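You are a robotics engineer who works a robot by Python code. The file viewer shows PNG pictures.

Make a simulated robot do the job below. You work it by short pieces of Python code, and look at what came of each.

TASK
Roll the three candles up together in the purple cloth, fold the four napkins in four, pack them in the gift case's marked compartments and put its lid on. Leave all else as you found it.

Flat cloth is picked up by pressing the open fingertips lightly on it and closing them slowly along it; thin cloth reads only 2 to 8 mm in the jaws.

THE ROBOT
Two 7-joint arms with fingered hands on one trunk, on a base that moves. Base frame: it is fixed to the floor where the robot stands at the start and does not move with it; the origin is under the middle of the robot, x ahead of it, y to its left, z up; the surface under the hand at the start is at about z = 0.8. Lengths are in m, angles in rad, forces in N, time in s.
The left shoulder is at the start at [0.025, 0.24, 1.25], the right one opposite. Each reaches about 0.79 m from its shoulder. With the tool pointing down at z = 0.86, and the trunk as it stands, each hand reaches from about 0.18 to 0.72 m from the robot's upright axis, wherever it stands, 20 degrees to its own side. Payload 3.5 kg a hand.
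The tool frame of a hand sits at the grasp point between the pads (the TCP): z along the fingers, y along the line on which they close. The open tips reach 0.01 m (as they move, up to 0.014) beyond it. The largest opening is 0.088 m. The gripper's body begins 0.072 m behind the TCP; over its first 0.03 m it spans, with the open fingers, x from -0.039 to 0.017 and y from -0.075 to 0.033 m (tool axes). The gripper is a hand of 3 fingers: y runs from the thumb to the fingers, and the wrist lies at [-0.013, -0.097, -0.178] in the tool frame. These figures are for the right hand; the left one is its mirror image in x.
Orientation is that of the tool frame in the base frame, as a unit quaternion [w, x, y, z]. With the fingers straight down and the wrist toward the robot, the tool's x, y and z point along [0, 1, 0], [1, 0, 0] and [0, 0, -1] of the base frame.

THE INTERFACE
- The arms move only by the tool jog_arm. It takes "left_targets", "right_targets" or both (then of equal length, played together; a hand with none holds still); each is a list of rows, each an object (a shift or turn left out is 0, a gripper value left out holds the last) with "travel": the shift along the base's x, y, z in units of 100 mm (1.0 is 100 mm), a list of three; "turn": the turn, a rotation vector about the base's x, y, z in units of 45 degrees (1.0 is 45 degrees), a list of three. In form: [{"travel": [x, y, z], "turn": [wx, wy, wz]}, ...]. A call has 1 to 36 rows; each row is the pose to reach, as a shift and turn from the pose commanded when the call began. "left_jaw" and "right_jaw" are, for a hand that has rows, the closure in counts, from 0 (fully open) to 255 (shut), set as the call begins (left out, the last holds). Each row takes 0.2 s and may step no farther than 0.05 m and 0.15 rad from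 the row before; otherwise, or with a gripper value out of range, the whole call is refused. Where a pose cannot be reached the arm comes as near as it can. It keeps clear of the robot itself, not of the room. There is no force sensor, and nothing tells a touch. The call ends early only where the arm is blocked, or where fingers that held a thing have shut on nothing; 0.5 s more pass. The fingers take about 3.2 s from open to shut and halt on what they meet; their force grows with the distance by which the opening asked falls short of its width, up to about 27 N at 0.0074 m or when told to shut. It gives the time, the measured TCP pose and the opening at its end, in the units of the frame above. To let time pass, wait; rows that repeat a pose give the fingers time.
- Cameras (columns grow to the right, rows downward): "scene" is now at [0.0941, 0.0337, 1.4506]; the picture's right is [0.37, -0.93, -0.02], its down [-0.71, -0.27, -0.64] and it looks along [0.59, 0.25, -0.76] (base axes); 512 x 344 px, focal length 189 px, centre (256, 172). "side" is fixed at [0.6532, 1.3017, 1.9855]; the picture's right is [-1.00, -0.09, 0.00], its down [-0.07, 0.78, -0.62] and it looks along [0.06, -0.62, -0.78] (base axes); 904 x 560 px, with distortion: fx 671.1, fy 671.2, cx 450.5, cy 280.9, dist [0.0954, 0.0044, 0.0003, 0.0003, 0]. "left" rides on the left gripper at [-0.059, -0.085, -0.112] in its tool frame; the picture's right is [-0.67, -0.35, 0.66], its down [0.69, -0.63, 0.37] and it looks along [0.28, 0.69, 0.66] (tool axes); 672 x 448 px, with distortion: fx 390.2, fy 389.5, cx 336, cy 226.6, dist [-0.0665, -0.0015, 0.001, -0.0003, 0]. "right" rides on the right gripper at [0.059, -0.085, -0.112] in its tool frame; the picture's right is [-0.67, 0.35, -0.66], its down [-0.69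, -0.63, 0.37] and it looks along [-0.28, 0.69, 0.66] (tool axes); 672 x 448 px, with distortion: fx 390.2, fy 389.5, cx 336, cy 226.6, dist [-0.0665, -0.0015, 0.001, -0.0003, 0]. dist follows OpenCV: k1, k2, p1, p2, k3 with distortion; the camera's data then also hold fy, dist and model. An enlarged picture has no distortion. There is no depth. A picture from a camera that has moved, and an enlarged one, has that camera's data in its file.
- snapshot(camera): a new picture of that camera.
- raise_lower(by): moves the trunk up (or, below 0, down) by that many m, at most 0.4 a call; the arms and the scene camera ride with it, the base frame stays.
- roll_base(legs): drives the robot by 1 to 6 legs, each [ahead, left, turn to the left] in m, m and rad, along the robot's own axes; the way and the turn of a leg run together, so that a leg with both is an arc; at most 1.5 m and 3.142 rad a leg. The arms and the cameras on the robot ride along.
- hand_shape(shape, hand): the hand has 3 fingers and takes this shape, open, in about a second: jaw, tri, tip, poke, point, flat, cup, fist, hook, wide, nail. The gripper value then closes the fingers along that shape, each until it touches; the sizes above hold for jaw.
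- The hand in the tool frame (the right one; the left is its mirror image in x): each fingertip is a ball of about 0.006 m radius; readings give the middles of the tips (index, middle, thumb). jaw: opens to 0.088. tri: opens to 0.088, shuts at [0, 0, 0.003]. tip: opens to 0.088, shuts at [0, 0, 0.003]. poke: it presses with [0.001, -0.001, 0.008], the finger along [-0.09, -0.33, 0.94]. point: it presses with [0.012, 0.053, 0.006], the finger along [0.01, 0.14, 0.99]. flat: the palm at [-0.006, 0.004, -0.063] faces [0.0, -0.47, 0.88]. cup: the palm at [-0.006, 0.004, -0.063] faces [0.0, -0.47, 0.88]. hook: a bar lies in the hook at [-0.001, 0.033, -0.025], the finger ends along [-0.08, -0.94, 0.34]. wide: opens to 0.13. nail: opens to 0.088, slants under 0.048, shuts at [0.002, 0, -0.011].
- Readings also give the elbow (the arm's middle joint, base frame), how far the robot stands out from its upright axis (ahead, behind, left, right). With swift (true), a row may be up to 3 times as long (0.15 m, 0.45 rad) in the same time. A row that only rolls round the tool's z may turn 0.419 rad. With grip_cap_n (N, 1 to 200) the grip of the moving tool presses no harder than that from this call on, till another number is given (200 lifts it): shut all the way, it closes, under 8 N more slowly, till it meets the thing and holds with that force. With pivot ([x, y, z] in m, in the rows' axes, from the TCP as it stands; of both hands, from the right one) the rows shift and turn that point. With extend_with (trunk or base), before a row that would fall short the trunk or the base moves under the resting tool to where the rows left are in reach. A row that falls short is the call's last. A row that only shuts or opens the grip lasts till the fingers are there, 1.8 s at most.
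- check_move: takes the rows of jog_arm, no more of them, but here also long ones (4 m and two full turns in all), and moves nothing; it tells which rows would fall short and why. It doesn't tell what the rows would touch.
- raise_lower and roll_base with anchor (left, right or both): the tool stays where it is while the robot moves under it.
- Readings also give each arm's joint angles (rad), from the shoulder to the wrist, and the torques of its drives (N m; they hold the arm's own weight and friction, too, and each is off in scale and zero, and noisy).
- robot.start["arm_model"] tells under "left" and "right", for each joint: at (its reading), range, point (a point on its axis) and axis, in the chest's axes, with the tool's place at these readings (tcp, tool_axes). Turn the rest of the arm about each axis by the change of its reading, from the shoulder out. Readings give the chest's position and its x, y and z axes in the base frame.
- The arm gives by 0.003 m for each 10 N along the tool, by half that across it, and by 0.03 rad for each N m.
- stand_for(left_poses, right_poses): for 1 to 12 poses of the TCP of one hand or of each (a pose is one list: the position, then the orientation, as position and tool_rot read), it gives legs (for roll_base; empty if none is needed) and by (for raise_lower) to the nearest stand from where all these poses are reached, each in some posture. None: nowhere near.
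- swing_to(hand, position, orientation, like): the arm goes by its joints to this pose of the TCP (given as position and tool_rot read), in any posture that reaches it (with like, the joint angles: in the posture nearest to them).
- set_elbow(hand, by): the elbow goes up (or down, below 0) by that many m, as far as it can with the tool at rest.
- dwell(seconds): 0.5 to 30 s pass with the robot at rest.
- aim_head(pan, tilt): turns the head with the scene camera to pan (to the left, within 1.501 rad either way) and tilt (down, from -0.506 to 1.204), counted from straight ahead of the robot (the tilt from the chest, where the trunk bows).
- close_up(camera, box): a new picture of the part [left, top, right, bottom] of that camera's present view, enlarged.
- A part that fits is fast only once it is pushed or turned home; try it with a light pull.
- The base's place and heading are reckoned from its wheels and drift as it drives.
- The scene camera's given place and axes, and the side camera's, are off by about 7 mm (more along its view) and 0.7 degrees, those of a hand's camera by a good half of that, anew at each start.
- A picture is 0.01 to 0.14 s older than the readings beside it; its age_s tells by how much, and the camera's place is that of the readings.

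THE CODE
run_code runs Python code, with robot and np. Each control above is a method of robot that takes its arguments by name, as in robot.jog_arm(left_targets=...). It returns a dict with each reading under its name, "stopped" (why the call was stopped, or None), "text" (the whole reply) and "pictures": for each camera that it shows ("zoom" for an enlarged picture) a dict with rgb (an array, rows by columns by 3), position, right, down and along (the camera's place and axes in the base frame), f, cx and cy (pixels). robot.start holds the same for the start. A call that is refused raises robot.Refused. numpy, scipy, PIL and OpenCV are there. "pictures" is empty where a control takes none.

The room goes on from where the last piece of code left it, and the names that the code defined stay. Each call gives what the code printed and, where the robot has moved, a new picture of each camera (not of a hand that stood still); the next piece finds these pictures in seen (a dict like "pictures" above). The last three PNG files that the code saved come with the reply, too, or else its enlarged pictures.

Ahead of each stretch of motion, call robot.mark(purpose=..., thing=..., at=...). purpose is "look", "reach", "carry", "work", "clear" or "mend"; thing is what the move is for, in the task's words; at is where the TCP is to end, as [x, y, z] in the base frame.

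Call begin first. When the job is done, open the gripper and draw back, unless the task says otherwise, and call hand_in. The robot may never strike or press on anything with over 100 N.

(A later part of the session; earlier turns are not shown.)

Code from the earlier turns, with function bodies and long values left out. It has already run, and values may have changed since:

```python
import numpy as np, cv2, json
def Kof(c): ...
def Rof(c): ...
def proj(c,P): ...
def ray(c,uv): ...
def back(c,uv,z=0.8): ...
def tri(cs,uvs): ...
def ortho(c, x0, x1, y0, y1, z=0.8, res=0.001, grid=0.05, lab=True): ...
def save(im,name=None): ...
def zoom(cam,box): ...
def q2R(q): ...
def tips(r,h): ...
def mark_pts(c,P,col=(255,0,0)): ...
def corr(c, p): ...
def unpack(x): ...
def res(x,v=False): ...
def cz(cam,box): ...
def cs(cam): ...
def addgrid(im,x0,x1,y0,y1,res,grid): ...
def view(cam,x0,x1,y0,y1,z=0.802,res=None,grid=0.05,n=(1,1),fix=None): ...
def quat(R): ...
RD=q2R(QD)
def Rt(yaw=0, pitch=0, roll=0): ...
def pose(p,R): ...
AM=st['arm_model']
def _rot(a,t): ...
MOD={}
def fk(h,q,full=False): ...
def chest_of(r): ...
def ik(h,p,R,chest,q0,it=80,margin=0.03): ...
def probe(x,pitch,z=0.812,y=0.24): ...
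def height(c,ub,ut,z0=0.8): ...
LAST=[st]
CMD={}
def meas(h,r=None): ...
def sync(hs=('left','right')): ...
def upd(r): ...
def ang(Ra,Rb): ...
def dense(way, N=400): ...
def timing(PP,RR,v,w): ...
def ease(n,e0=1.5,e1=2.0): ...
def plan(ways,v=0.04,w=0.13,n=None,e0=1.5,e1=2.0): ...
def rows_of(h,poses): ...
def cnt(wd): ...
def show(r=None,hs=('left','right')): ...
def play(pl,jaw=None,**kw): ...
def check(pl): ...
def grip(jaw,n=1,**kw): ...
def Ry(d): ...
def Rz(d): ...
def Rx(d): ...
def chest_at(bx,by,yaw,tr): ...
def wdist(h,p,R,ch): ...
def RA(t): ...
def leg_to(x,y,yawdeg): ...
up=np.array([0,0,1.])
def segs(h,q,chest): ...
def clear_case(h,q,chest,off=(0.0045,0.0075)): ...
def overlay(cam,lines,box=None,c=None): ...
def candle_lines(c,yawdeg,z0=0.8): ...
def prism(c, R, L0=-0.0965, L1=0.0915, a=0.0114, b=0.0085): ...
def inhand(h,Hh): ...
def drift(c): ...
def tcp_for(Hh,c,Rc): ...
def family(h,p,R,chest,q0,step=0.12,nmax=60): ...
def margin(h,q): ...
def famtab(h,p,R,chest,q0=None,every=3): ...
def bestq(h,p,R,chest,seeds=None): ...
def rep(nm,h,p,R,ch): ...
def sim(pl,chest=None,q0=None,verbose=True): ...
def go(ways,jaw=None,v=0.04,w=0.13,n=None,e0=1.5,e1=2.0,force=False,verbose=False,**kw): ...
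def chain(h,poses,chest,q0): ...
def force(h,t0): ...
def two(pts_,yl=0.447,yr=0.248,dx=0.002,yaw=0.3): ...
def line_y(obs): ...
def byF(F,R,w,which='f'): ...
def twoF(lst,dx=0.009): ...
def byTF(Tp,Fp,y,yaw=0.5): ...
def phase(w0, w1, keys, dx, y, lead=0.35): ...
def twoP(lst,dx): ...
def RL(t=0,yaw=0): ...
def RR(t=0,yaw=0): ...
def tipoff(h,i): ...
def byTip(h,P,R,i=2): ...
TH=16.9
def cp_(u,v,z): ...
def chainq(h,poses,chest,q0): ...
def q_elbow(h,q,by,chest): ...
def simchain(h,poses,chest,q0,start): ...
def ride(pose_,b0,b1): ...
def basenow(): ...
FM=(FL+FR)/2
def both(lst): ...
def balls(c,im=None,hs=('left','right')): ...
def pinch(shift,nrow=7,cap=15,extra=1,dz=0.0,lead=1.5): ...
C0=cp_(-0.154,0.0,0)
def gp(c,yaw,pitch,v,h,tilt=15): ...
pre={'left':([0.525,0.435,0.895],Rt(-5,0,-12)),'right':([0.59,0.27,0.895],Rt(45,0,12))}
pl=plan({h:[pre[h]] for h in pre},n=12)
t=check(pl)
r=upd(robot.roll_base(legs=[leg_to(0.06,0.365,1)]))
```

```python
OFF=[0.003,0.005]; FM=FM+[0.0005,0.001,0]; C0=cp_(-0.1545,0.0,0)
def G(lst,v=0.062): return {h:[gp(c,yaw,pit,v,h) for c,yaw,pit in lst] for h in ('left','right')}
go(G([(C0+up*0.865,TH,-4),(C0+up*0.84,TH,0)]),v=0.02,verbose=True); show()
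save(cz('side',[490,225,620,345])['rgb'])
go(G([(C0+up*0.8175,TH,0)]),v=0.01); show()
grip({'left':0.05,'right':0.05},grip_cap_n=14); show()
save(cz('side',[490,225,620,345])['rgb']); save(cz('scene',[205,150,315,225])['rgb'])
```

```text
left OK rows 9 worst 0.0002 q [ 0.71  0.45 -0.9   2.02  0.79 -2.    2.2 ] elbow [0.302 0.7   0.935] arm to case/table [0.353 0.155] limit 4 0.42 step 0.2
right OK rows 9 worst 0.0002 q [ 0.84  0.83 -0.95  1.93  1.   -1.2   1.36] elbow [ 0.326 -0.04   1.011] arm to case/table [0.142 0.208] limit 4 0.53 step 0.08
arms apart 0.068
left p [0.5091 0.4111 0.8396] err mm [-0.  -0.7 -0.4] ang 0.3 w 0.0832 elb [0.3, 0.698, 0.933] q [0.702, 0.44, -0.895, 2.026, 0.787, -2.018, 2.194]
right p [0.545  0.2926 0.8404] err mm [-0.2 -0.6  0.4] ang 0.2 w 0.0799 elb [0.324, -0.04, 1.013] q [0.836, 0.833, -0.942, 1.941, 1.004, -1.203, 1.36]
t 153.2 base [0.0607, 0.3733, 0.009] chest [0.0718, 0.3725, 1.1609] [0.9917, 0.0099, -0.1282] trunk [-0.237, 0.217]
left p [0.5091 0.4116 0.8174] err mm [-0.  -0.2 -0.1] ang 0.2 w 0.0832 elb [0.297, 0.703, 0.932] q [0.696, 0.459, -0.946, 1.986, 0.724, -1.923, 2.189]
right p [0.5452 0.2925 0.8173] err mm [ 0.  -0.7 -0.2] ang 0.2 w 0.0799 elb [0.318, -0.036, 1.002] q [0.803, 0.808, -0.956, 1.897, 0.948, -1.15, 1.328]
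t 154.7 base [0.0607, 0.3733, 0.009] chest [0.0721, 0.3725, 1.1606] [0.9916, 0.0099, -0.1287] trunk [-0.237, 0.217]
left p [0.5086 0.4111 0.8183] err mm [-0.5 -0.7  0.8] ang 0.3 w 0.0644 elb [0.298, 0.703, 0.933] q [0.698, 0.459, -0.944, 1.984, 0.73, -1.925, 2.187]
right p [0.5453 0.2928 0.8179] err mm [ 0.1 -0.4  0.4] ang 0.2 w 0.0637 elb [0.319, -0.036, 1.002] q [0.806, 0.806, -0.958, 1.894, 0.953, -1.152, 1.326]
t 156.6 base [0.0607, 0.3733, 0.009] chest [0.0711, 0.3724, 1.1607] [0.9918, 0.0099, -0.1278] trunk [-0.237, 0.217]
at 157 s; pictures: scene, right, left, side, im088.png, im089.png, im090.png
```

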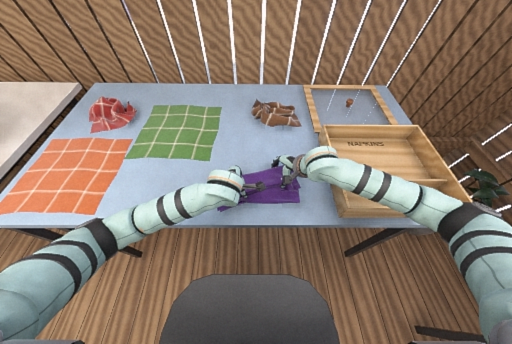

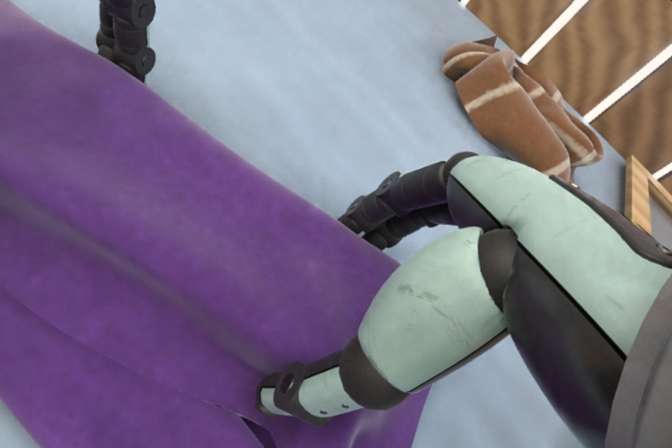

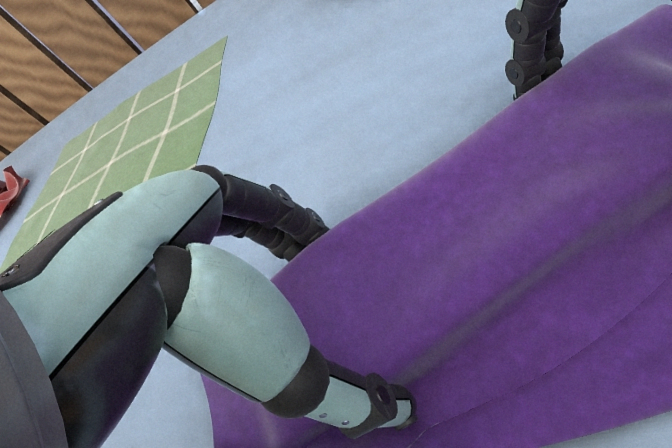

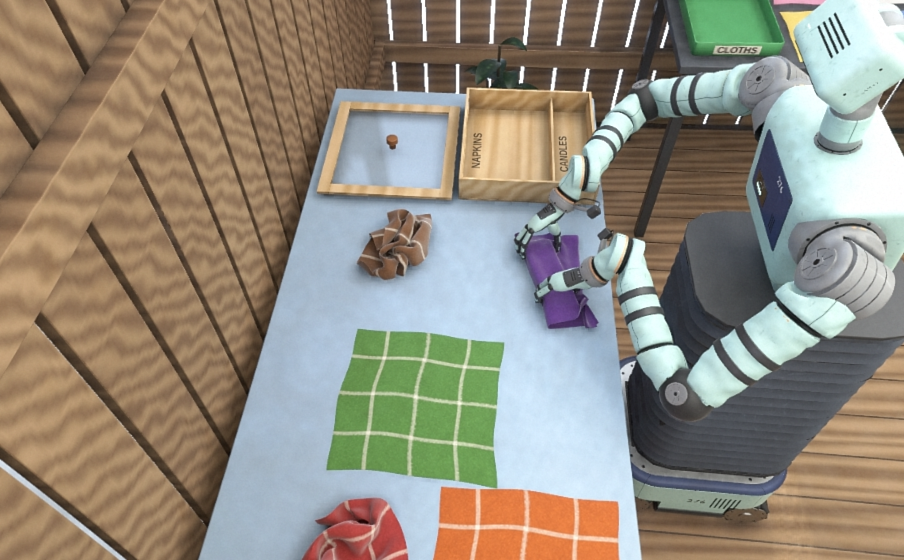

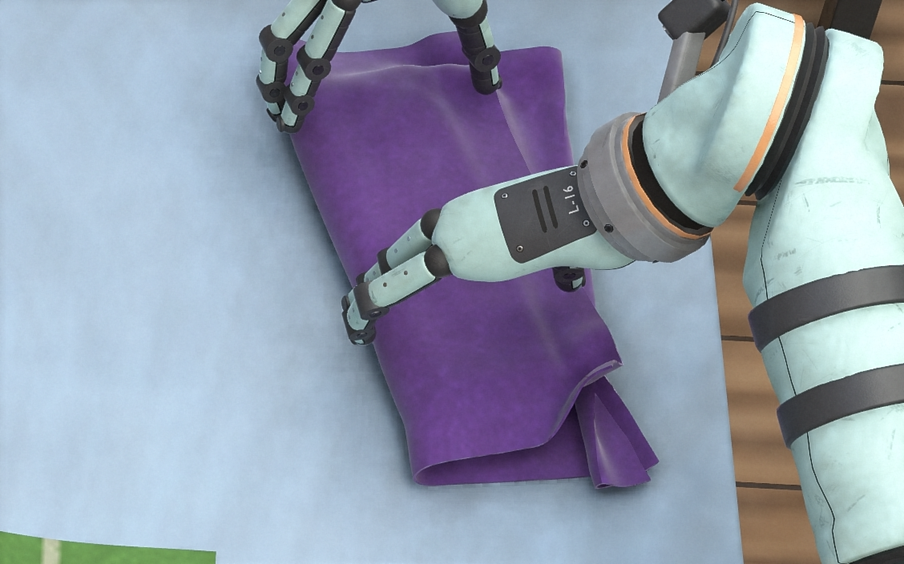

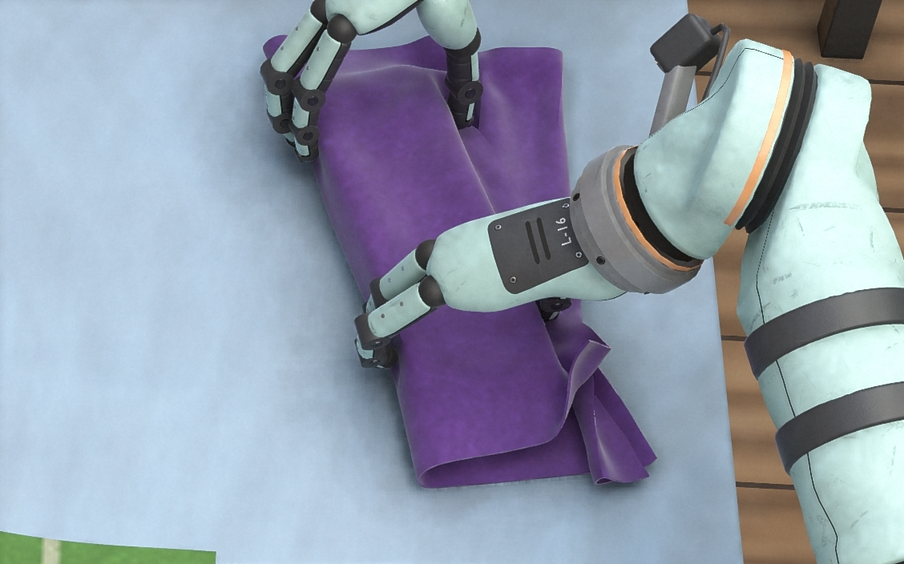

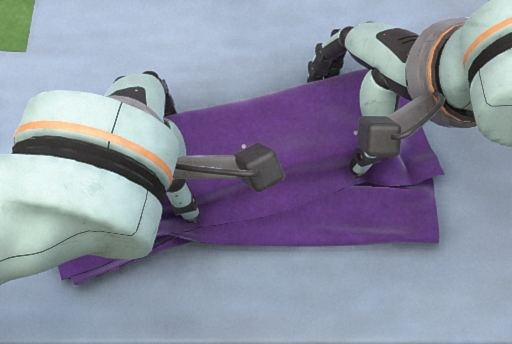

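```python
def rigid(obj0,path,hs=('left','right'),**kw):
    rel={h:(obj0[1].T@(CMD[h][0]-obj0[0]),obj0[1].T@CMD[h][1]) for h in hs}
    CMD['obj']=obj0; po=plan({'obj':path},**kw)['obj']; del CMD['obj']
    return {h:[(p+R@rel[h][0],R@rel[h][1]) for p,R in po] for h in hs},po[-1]
def run(pl,jaw=None,**kw):
    sim(pl); t=check(pl)
    if not(sim.ok and t.startswith('every')): print('NOT MOVED',t); raise RuntimeError('no')
    r=play(pl,jaw,**kw)
    if r['stopped']: show(); raise RuntimeError('stopped')
    return r
def OB(yaw,pit): return Rz(yaw)@Ry(-pit)
obj=(C0+up*0.8175,OB(TH,0))
pl,obj=rigid(obj,[(C0+up*0.845,OB(TH,0)),(np.array([0.50,0.358,0.90]),OB(11,-8))],v=0.02,w=0.08,e0=3)
run(pl); show(); save(cz('side',[490,190,620,345])['rgb']); save(cz('scene',[195,130,325,235])['rgb'])
```

```text
left OK rows 8 worst 0.0002 q [ 0.76  0.47 -0.72  2.15  1.22 -2.25  2.22] elbow [0.317 0.702 0.95 ] arm to case/table [0.346 0.156] limit 4 0.37 step 0.11
right OK rows 8 worst 0.0002 q [ 0.98  0.87 -0.93  2.08  1.3  -1.54  1.68] elbow [ 0.349 -0.04   1.048] arm to case/table [0.125 0.189] limit 4 0.43 step 0.09
arms apart 0.068
left p [0.4878 0.4184 0.9007] err mm [-0.4 -0.5  0.7] ang 0.3 w 0.059 elb [0.316, 0.701, 0.947] q [0.756, 0.456, -0.719, 2.161, 1.23, -2.283, 2.236]
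right p [0.5121 0.2975 0.9003] err mm [0.3 0.4 0.3] ang 0.1 w 0.059 elb [0.348, -0.04, 1.052] q [0.984, 0.88, -0.934, 2.098, 1.3, -1.539, 1.691]
t 158.6 base [0.0607, 0.3733, 0.009] chest [0.0723, 0.3725, 1.1606] [0.9916, 0.0099, -0.1288] trunk [-0.237, 0.217]
at 159 s; pictures: scene, right, left, side, im091.png, im092.png
```

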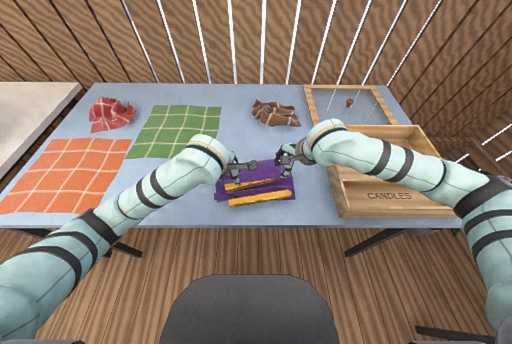

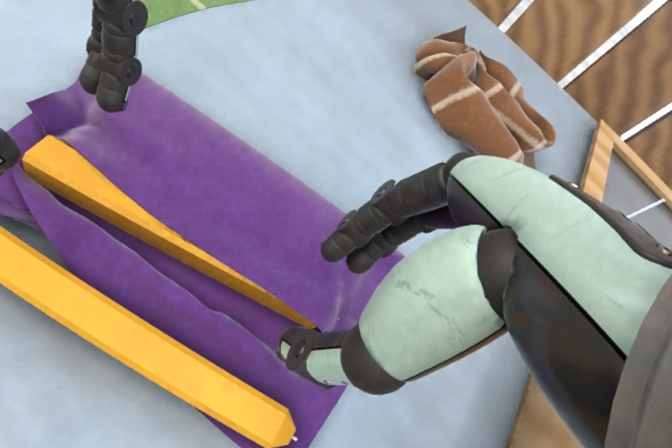

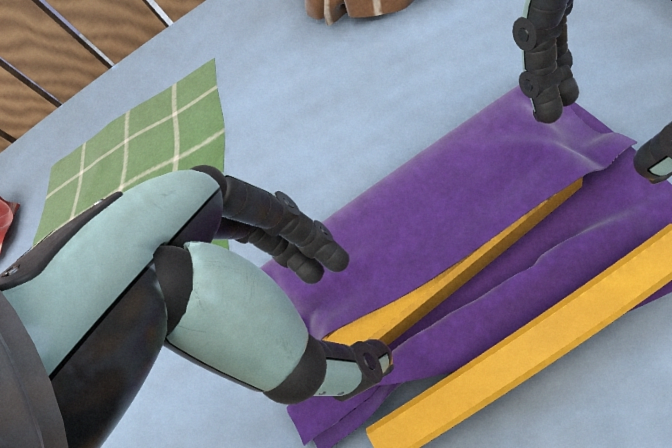

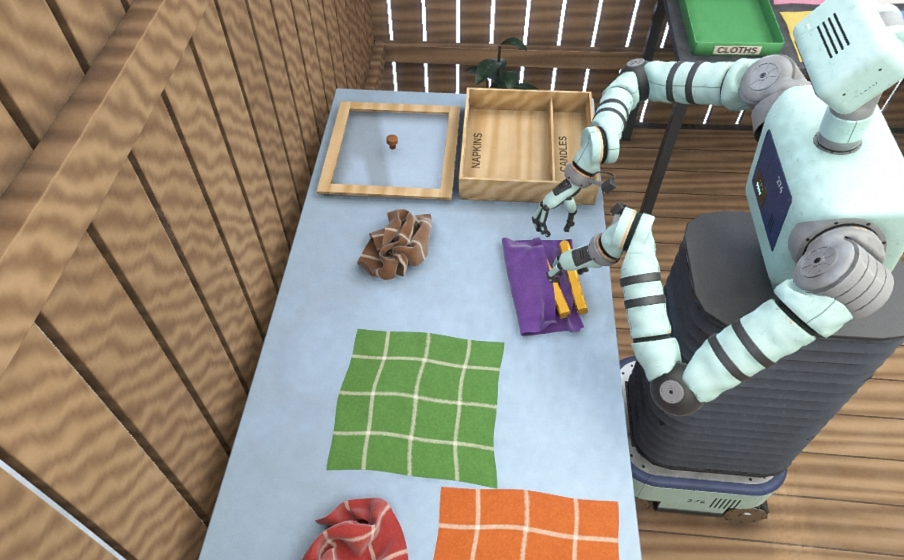

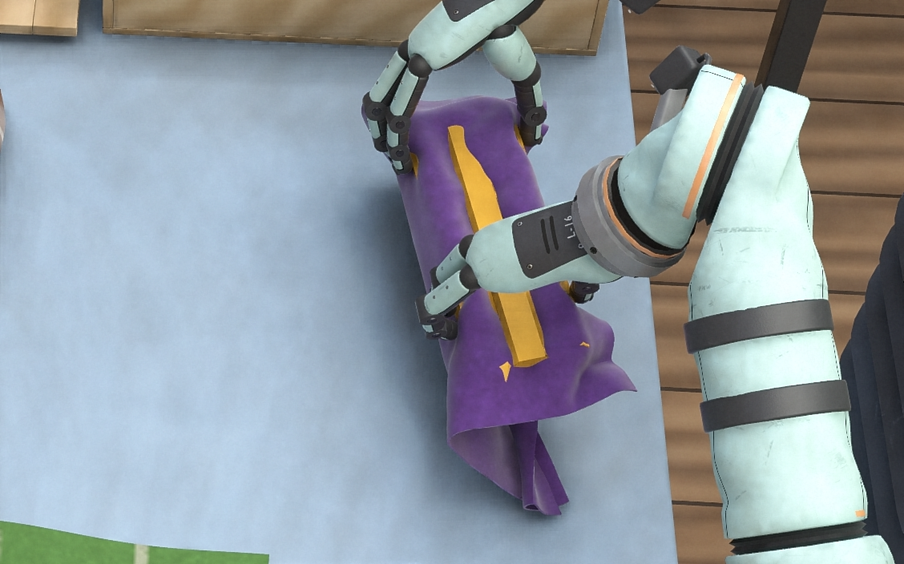

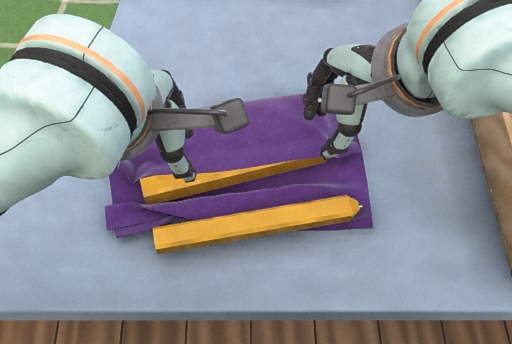

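```python
save(view('scene',0.39,0.67,0.17,0.55,z=0.802,res=0.0004,grid=0.02))
save(view('side',0.39,0.67,0.17,0.55,z=0.802,res=0.0004,grid=0.02,fix=drift))
save(np.concatenate([cs('left')['rgb'],cs('right')['rgb']],1))
```

```text
at 159 s; pictures: im093.png, im094.png, im095.png
```

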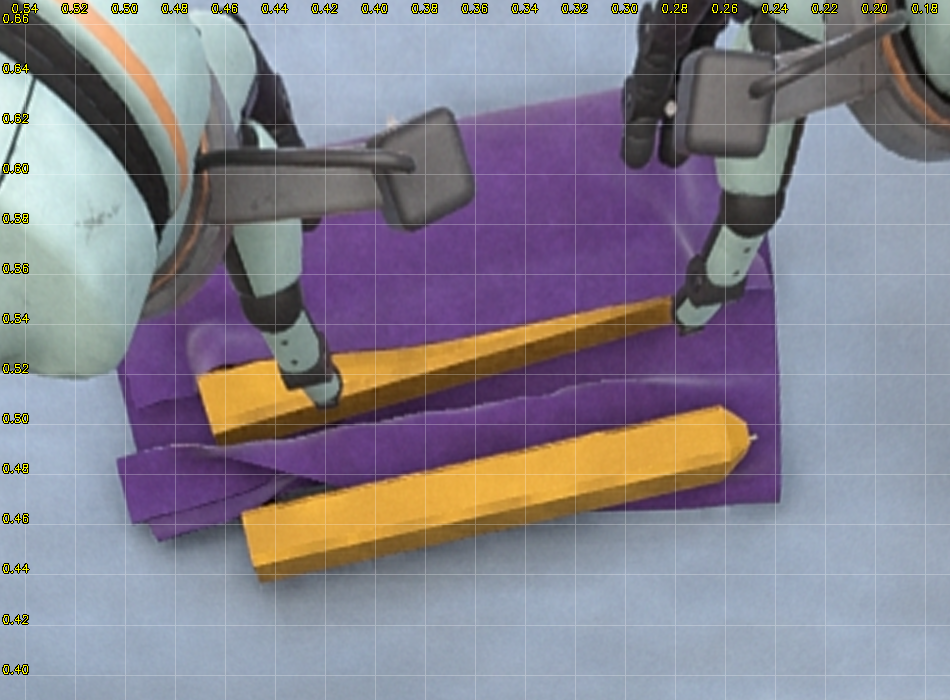

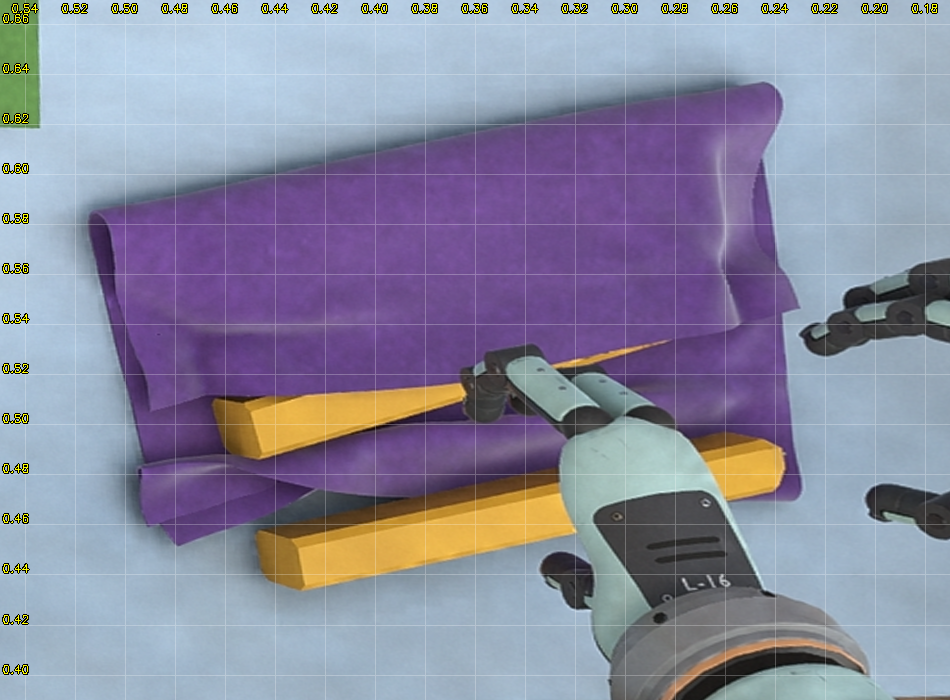

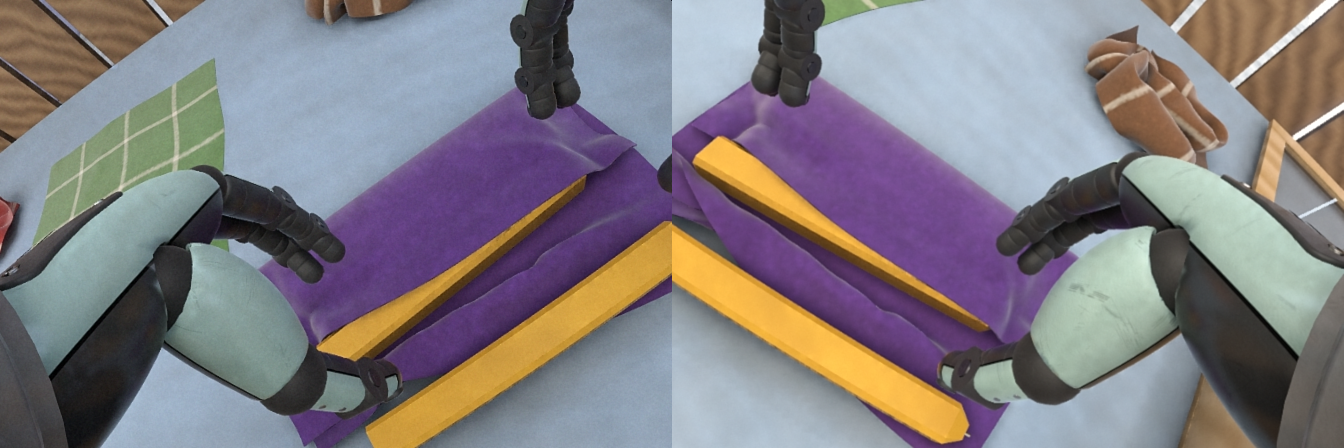

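```python
import time, inspect
show()
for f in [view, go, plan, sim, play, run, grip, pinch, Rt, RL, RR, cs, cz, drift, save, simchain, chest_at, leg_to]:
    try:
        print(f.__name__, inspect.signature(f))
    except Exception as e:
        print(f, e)
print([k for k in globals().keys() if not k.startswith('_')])
```

```text
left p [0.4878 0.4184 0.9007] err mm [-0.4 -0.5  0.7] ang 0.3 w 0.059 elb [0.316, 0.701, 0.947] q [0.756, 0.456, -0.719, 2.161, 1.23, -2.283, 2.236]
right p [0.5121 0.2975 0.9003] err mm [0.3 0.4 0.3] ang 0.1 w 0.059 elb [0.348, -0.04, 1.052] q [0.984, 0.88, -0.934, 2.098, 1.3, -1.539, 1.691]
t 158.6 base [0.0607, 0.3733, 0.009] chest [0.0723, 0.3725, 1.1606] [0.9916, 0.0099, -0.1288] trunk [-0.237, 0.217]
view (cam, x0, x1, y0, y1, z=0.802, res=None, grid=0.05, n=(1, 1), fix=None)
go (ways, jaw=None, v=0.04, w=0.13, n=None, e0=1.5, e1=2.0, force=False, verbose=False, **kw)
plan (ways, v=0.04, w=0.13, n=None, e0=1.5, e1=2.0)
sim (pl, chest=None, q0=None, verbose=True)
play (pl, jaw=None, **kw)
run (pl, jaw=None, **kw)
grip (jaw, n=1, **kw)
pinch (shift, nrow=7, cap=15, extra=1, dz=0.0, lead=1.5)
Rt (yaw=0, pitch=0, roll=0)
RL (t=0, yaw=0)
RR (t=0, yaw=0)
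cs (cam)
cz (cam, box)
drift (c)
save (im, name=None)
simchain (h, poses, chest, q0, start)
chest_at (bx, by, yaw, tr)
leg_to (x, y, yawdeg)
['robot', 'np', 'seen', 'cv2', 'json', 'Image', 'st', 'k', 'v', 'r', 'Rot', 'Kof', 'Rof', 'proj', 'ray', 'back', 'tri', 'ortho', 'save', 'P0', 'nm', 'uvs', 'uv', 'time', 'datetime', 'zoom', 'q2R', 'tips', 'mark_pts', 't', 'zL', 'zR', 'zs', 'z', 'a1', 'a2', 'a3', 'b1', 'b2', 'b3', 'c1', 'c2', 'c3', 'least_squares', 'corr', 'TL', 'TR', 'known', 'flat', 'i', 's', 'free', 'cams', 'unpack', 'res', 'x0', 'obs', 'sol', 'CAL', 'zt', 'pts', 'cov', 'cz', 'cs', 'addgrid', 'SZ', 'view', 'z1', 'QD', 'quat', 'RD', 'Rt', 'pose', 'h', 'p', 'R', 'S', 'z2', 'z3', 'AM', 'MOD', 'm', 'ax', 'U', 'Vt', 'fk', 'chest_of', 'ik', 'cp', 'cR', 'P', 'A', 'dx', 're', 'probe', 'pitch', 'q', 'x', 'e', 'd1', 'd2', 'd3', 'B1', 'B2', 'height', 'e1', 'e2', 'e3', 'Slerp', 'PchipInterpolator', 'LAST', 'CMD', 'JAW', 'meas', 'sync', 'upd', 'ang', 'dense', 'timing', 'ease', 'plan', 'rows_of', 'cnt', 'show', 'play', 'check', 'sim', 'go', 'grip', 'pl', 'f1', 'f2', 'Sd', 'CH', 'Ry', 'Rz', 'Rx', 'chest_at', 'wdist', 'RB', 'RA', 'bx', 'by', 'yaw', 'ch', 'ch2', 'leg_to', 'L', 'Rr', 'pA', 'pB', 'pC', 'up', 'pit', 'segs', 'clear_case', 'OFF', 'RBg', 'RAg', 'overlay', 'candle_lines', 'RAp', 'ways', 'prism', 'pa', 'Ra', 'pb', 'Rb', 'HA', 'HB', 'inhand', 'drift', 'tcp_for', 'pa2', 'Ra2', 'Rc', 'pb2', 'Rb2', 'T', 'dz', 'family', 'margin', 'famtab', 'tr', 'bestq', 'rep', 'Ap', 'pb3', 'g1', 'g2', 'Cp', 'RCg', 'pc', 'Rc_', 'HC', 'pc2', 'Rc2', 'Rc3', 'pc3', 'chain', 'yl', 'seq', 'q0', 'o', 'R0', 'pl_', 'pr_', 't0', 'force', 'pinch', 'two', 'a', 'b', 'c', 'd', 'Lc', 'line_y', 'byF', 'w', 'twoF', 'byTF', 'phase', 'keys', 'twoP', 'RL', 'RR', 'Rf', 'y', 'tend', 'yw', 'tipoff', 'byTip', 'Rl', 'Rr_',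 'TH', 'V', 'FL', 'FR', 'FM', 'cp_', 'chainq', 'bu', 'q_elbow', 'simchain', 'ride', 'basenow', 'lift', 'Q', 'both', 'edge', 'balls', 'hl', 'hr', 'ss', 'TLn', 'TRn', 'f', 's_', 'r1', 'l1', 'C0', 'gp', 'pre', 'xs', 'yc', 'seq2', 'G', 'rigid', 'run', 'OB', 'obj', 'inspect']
at 159 s; pictures: none, as the robot has not moved
```

```python
import dis
S=cs('scene'); Sd=cs('side')
print(type(S), S.keys())
im=view('side',0.36,0.76,0.14,0.62,z=0.805,res=0.0005,fix=drift)
save(im)
im=view('scene',0.36,0.76,0.14,0.62,z=0.805,res=0.0005)
save(im)
save(Sd['rgb'])
```

```text
<class 'dict'> dict_keys(['position', 'right', 'down', 'along', 'f', 'cx', 'cy', 'age_s', 'rgb'])
at 159 s; pictures: im096.png, im097.png, im098.png
```

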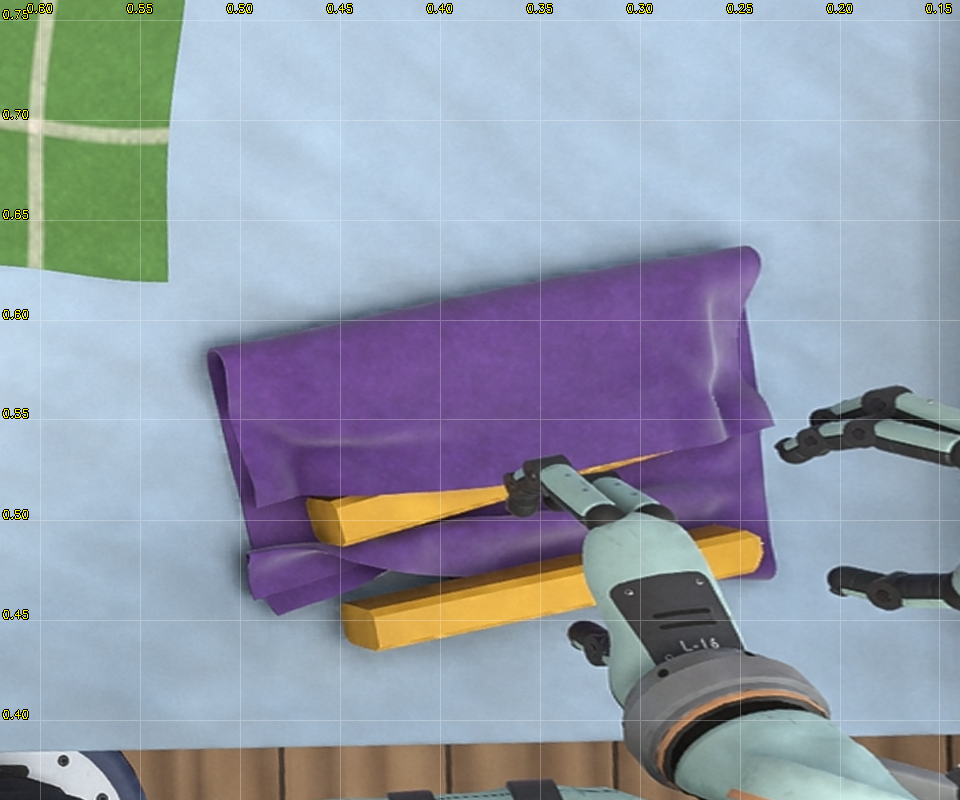

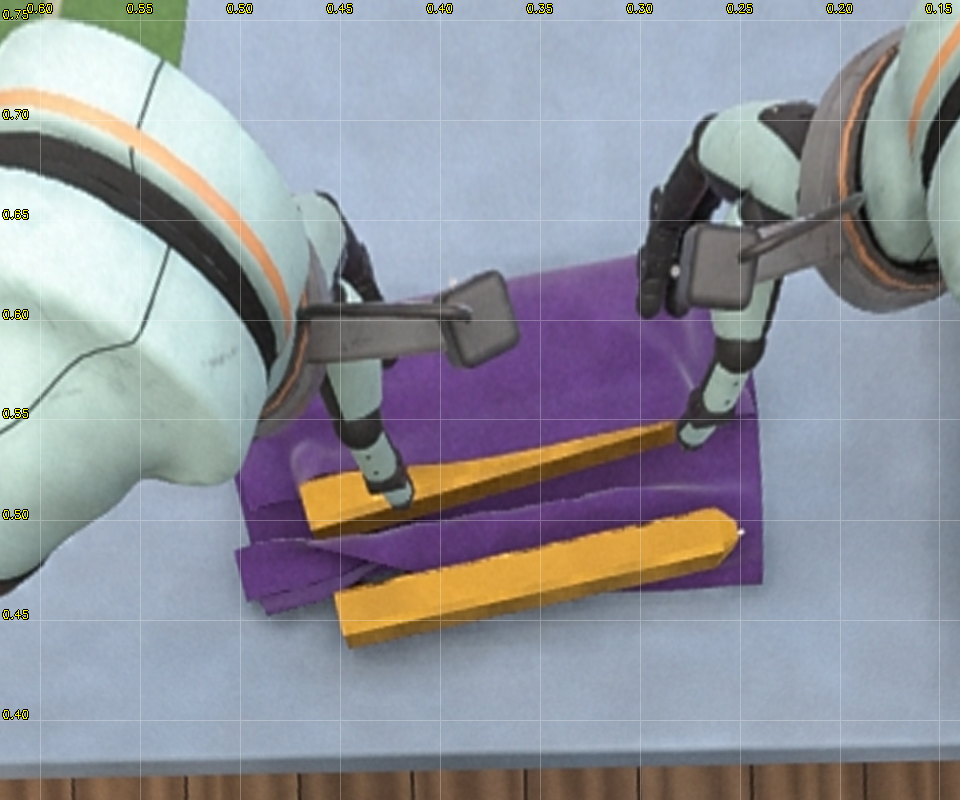

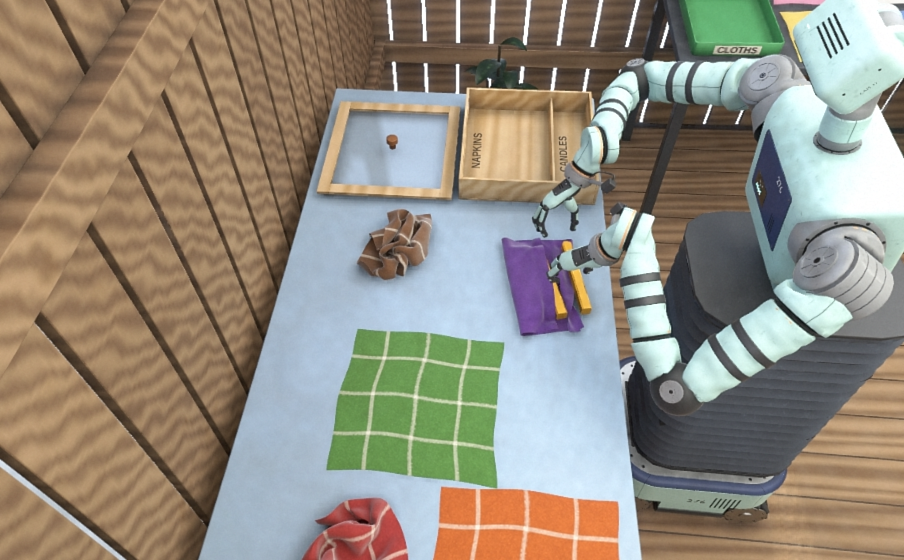

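```python
Lc=cs('left'); Rc_=cs('right')
save(Lc['rgb']); save(Rc_['rgb'])
z=cz('side',[520,225,620,345]); save(z['rgb']); print(z['rgb'].shape)
```

```text
(564, 904, 3)
at 159 s; pictures: im099.png, im100.png, im101.png
```

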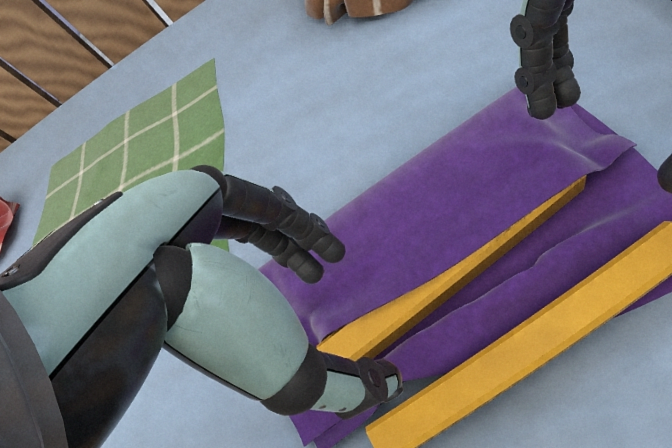

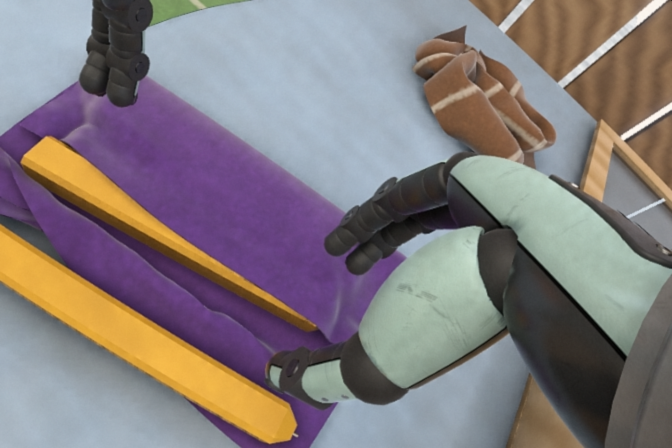

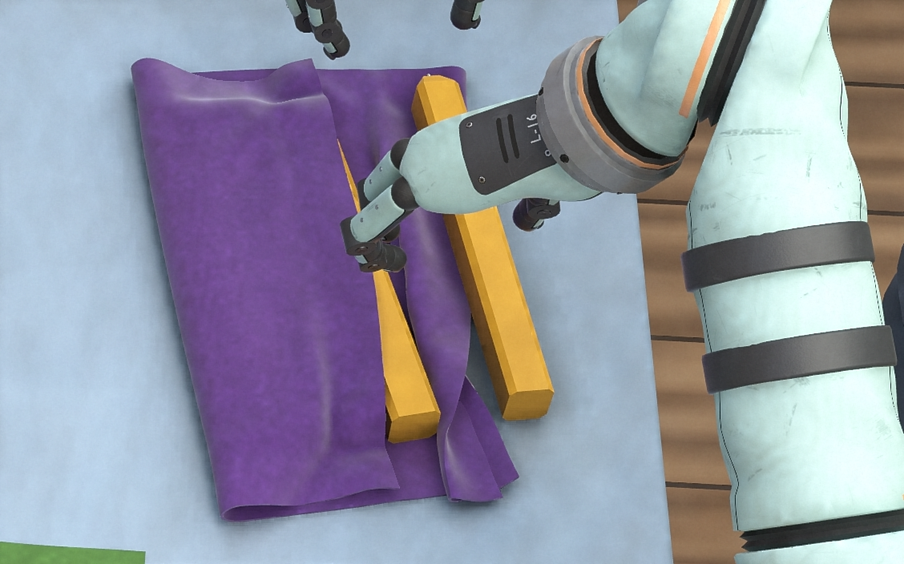

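```python
im=view('side',0.42,0.66,0.20,0.54,z=0.826,res=0.00033,grid=0.02,fix=drift); save(im)
im=view('scene',0.42,0.66,0.20,0.54,z=0.826,res=0.00033,grid=0.02); save(im)
im=view('left',0.42,0.66,0.20,0.54,z=0.826,res=0.00033,grid=0.02); save(im)
print(MOD['left'].keys() if isinstance(MOD['left'],dict) else type(MOD['left']))
for h in ['left','right']:
    print(h,[ (np.round(j['range'],2).tolist()) for j in AM[h]['joints']] if 'joints' in AM[h] else AM[h].keys())
```

```text
dict_keys(['at', 'lo', 'hi', 'pt', 'ax', 'tcp', 'R'])
left dict_keys(['at', 'range', 'point', 'axis', 'slides', 'tcp', 'tool_axes'])
right dict_keys(['at', 'range', 'point', 'axis', 'slides', 'tcp', 'tool_axes'])
at 159 s; pictures: im102.png, im103.png, im104.png
```

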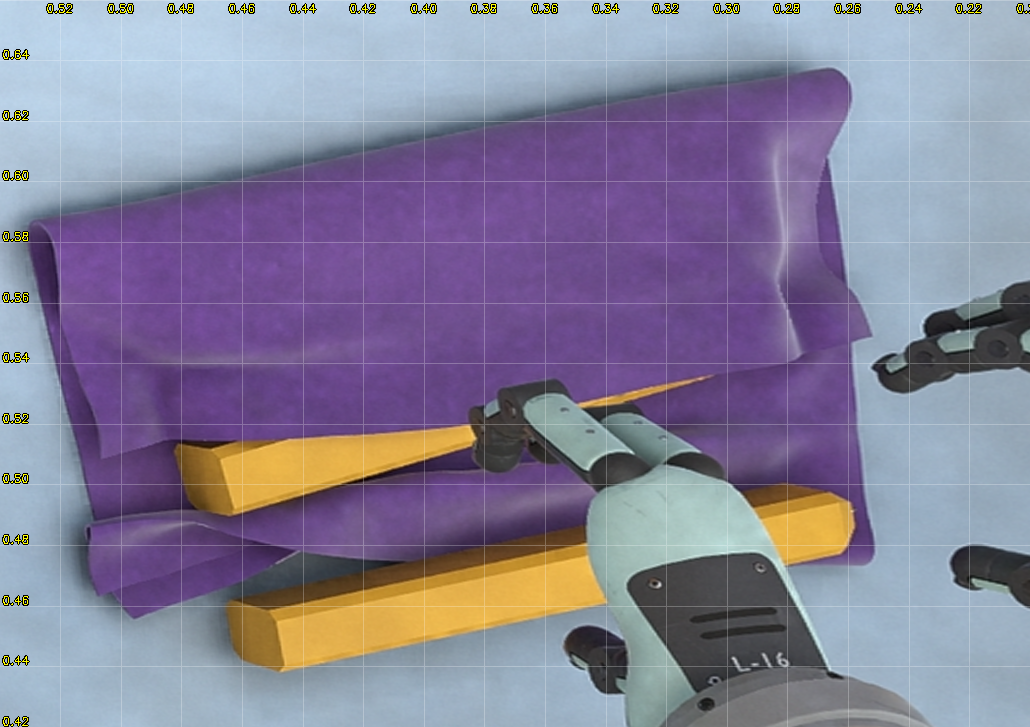

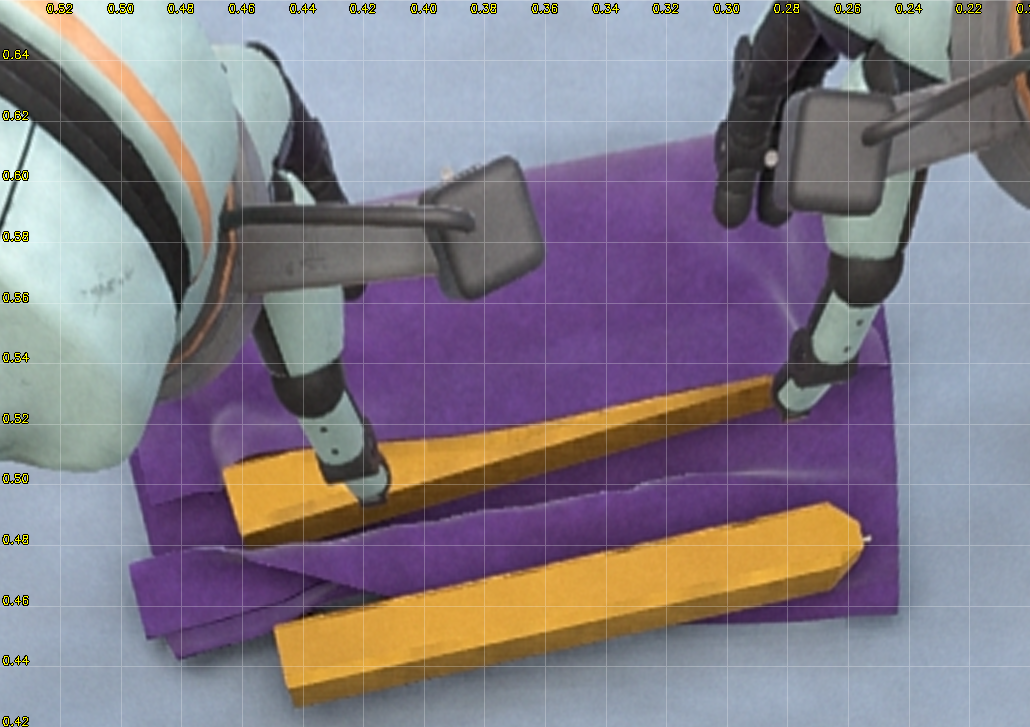

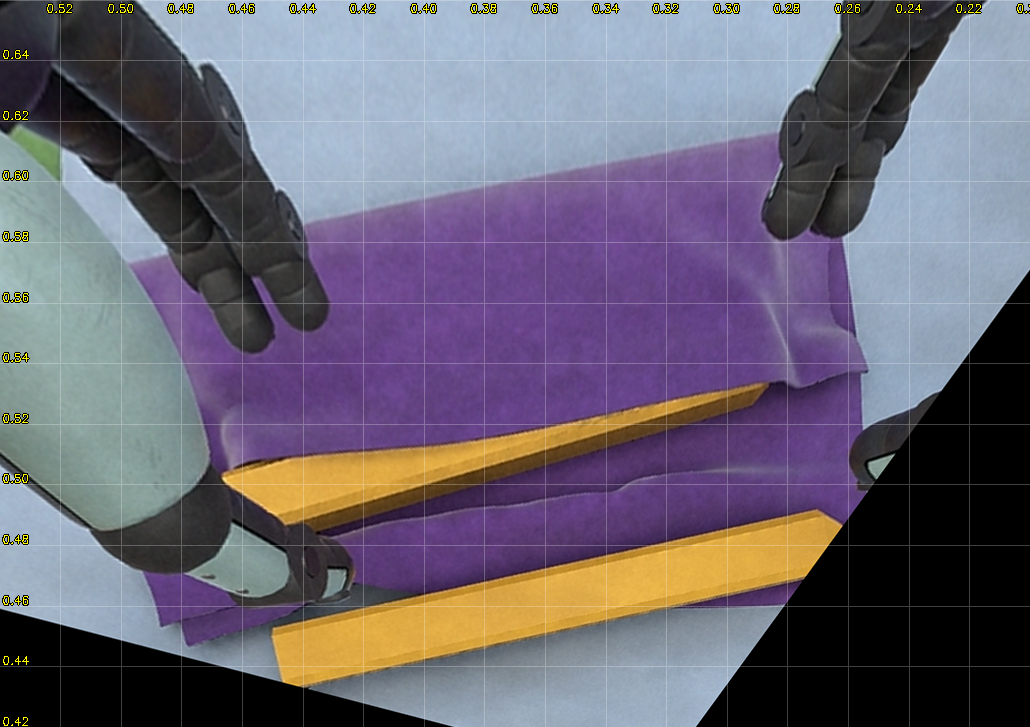

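```python
print(np.round(RL(20,0),2), np.round(RR(20,0),2))
print(MOD['left']['lo'],MOD['left']['hi']); print(MOD['right']['lo'],MOD['right']['hi'])
```

```text
[[ 0.94  0.   -0.34]
 [ 0.   -1.    0.  ]
 [-0.34 -0.   -0.94]] [[-0.94  0.   -0.34]
 [ 0.    1.    0.  ]
 [ 0.34 -0.   -0.94]]
[-1.1519 -0.4014 -2.5656  0.0349 -2.8623 -2.8623 -3.002 ] [2.9671 2.5656 2.5656 2.5133 2.8623 2.8623 3.002 ]
[-1.1519 -0.4014 -2.5656  0.0349 -2.8623 -2.8623 -3.002 ] [2.9671 2.5656 2.5656 2.5133 2.8623 2.8623 3.002 ]
at 159 s; pictures: none, as the robot has not moved
```

```python
print(LAST[0]['left_fingertips'],LAST[0]['right_fingertips'])
ch=chest_of(LAST[0]); qL=LAST[0]['left_joint angles']; qR=LAST[0]['right_joint angles']
Y=14.6
for t0_,t1_ in [(-15,15),(-20,25),(0,0)]:
    seq=[([0.536,0.325,0.86],RR(t0_,Y)),([0.536,0.325,0.834],RR(t0_,Y)),([0.55,0.33,0.87],RR(t0_+8,Y)),([0.59,0.34,0.895],RR((t0_+t1_)/2,Y)),([0.64,0.35,0.895],RR(t1_-5,Y-3)),([0.675,0.355,0.875],RR(t1_,Y-5))]
    print('R',t0_,t1_,simchain('right',seq,ch,qR,CMD['right'])[0])
for t0_,t1_ in [(-38,28),(-30,30),(-45,20)]:
  for by in [0,-0.03,0.05]:
    seq=[([0.455,0.46,0.86],RL(t0_,Y)),([0.455,0.46,0.81],RL(t0_,Y)),([0.41,0.45,0.81],RL(t0_,Y)),([0.43,0.46,0.86],RL(t0_+15,Y)),([0.48,0.47,0.895],RL((t0_+t1_)/2+5,Y)),([0.55,0.49,0.87],RL(t1_,Y))]
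    q0=q_elbow('left',qL,by,ch) if by else qL
    print('L',t0_,t1_,by,simchain('left',seq,ch,q0,CMD['left'])[0])
  for by in [0,-0.06,0.05]:
    seq=[([0.48,0.26,0.86],RR(t0_,Y)),([0.48,0.26,0.81],RR(t0_,Y)),([0.49,0.26,0.86],RR(t0_+15,Y)),([0.53,0.265,0.88],RR((t0_+t1_)/2+5,Y)),([0.585,0.275,0.865],RR(t1_,Y))]
    q0=q_elbow('right',qR,by,ch) if by else qR
    print('R',t0_,t1_,by,simchain('right',seq,ch,q0,CMD['right'])[0])
```

```text
[[-0.0051, 0.0319, 0.0032], [0.0091, 0.0354, 0.0036], [0.0002, -0.0348, 0.0034]] [[0.0046, 0.036, 0.0034], [-0.0089, 0.0399, 0.0037], [-0.0008, -0.035, 0.0032]]
R -15 15 worst 0.0482 lim q5 0.06 elbz 1.02..1.12 min|q6| 1.10 step 0.82 q2min 0.17 clear [0.149 0.211]
R -20 25 worst 0.0762 lim q5 0.03 elbz 1.03..1.12 min|q6| 1.02 step 0.47 q2min 0.12 clear [0.156 0.217]
R 0 0 worst 0.0041 lim q4 0.16 elbz 1.02..1.11 min|q6| 1.22 step 0.47 q2min 0.15 clear [0.156 0.222]
L -38 28 0 worst 0.0002 lim q4 0.12 elbz 0.95..1.13 min|q6| 0.89 step 0.30 q2min 0.46 clear [0.406 0.16 ]
L -38 28 -0.03 worst 0.0002 lim q4 0.12 elbz 0.92..1.10 min|q6| 1.00 step 0.30 q2min 0.31 clear [0.406 0.145]
L -38 28 0.05 worst 0.0001 lim q4 0.11 elbz 1.00..1.17 min|q6| 0.69 step 0.37 q2min 0.63 clear [0.406 0.166]
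R -38 28 0 worst 0.0014 lim q5 0.03 elbz 1.05..1.16 min|q6| 0.41 step 0.40 q2min 0.24 clear [0.096 0.16 ]
R -38 28 -0.06 worst 0.0014 lim q5 0.03 elbz 0.99..1.09 min|q6| 0.69 step 0.38 q2min 0.24 clear [0.096 0.16 ]
R -38 28 0.05 worst 0.0015 lim q3 0.03 elbz 1.09..1.29 min|q6| 0.09 step 0.46 q2min 0.21 clear [0.096 0.16 ]
L -30 30 0 worst 0.0001 lim q4 0.15 elbz 0.95..1.10 min|q6| 1.03 step 0.29 q2min 0.46 clear [0.406 0.16 ]
L -30 30 -0.03 worst 0.0001 lim q4 0.15 elbz 0.92..1.07 min|q6| 1.16 step 0.29 q2min 0.31 clear [0.406 0.145]
L -30 30 0.05 worst 0.0002 lim q4 0.14 elbz 1.00..1.14 min|q6| 0.82 step 0.35 q2min 0.63 clear [0.406 0.175]
R -30 30 0 worst 0.0063 lim q5 0.03 elbz 1.05..1.12 min|q6| 0.63 step 0.47 q2min 0.24 clear [0.115 0.178]
R -30 30 -0.06 worst 0.0063 lim q5 0.03 elbz 0.99..1.09 min|q6| 0.98 step 0.47 q2min 0.24 clear [0.112 0.178]
R -30 30 0.05 worst 0.0063 lim q5 0.03 elbz 1.09..1.18 min|q6| 0.30 step 0.56 q2min 0.24 clear [0.115 0.178]
L -45 20 0 worst 0.0002 lim q4 0.09 elbz 0.95..1.16 min|q6| 0.74 step 0.35 q2min 0.46 clear [0.406 0.16 ]
L -45 20 -0.03 worst 0.0002 lim q4 0.09 elbz 0.92..1.14 min|q6| 0.84 step 0.31 q2min 0.31 clear [0.406 0.145]
L -45 20 0.05 worst 0.0002 lim q4 0.09 elbz 1.00..1.20 min|q6| 0.54 step 0.44 q2min 0.63 clear [0.406 0.161]
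R -45 20 0 worst 0.0002 lim q5 0.03 elbz 1.05..1.21 min|q6| 0.20 step 0.72 q2min 0.52 clear [0.087 0.149]
R -45 20 -0.06 worst 0.0002 lim q5 0.05 elbz 0.99..1.12 min|q6| 0.47 step 0.29 q2min 0.52 clear [0.087 0.149]
R -45 20 0.05 worst 0.0002 lim q3 0.03 elbz 1.09..1.30 min|q6| 0.07 step 0.43 q2min 0.37 clear [0.087 0.149]
at 159 s; pictures: none, as the robot has not moved
```

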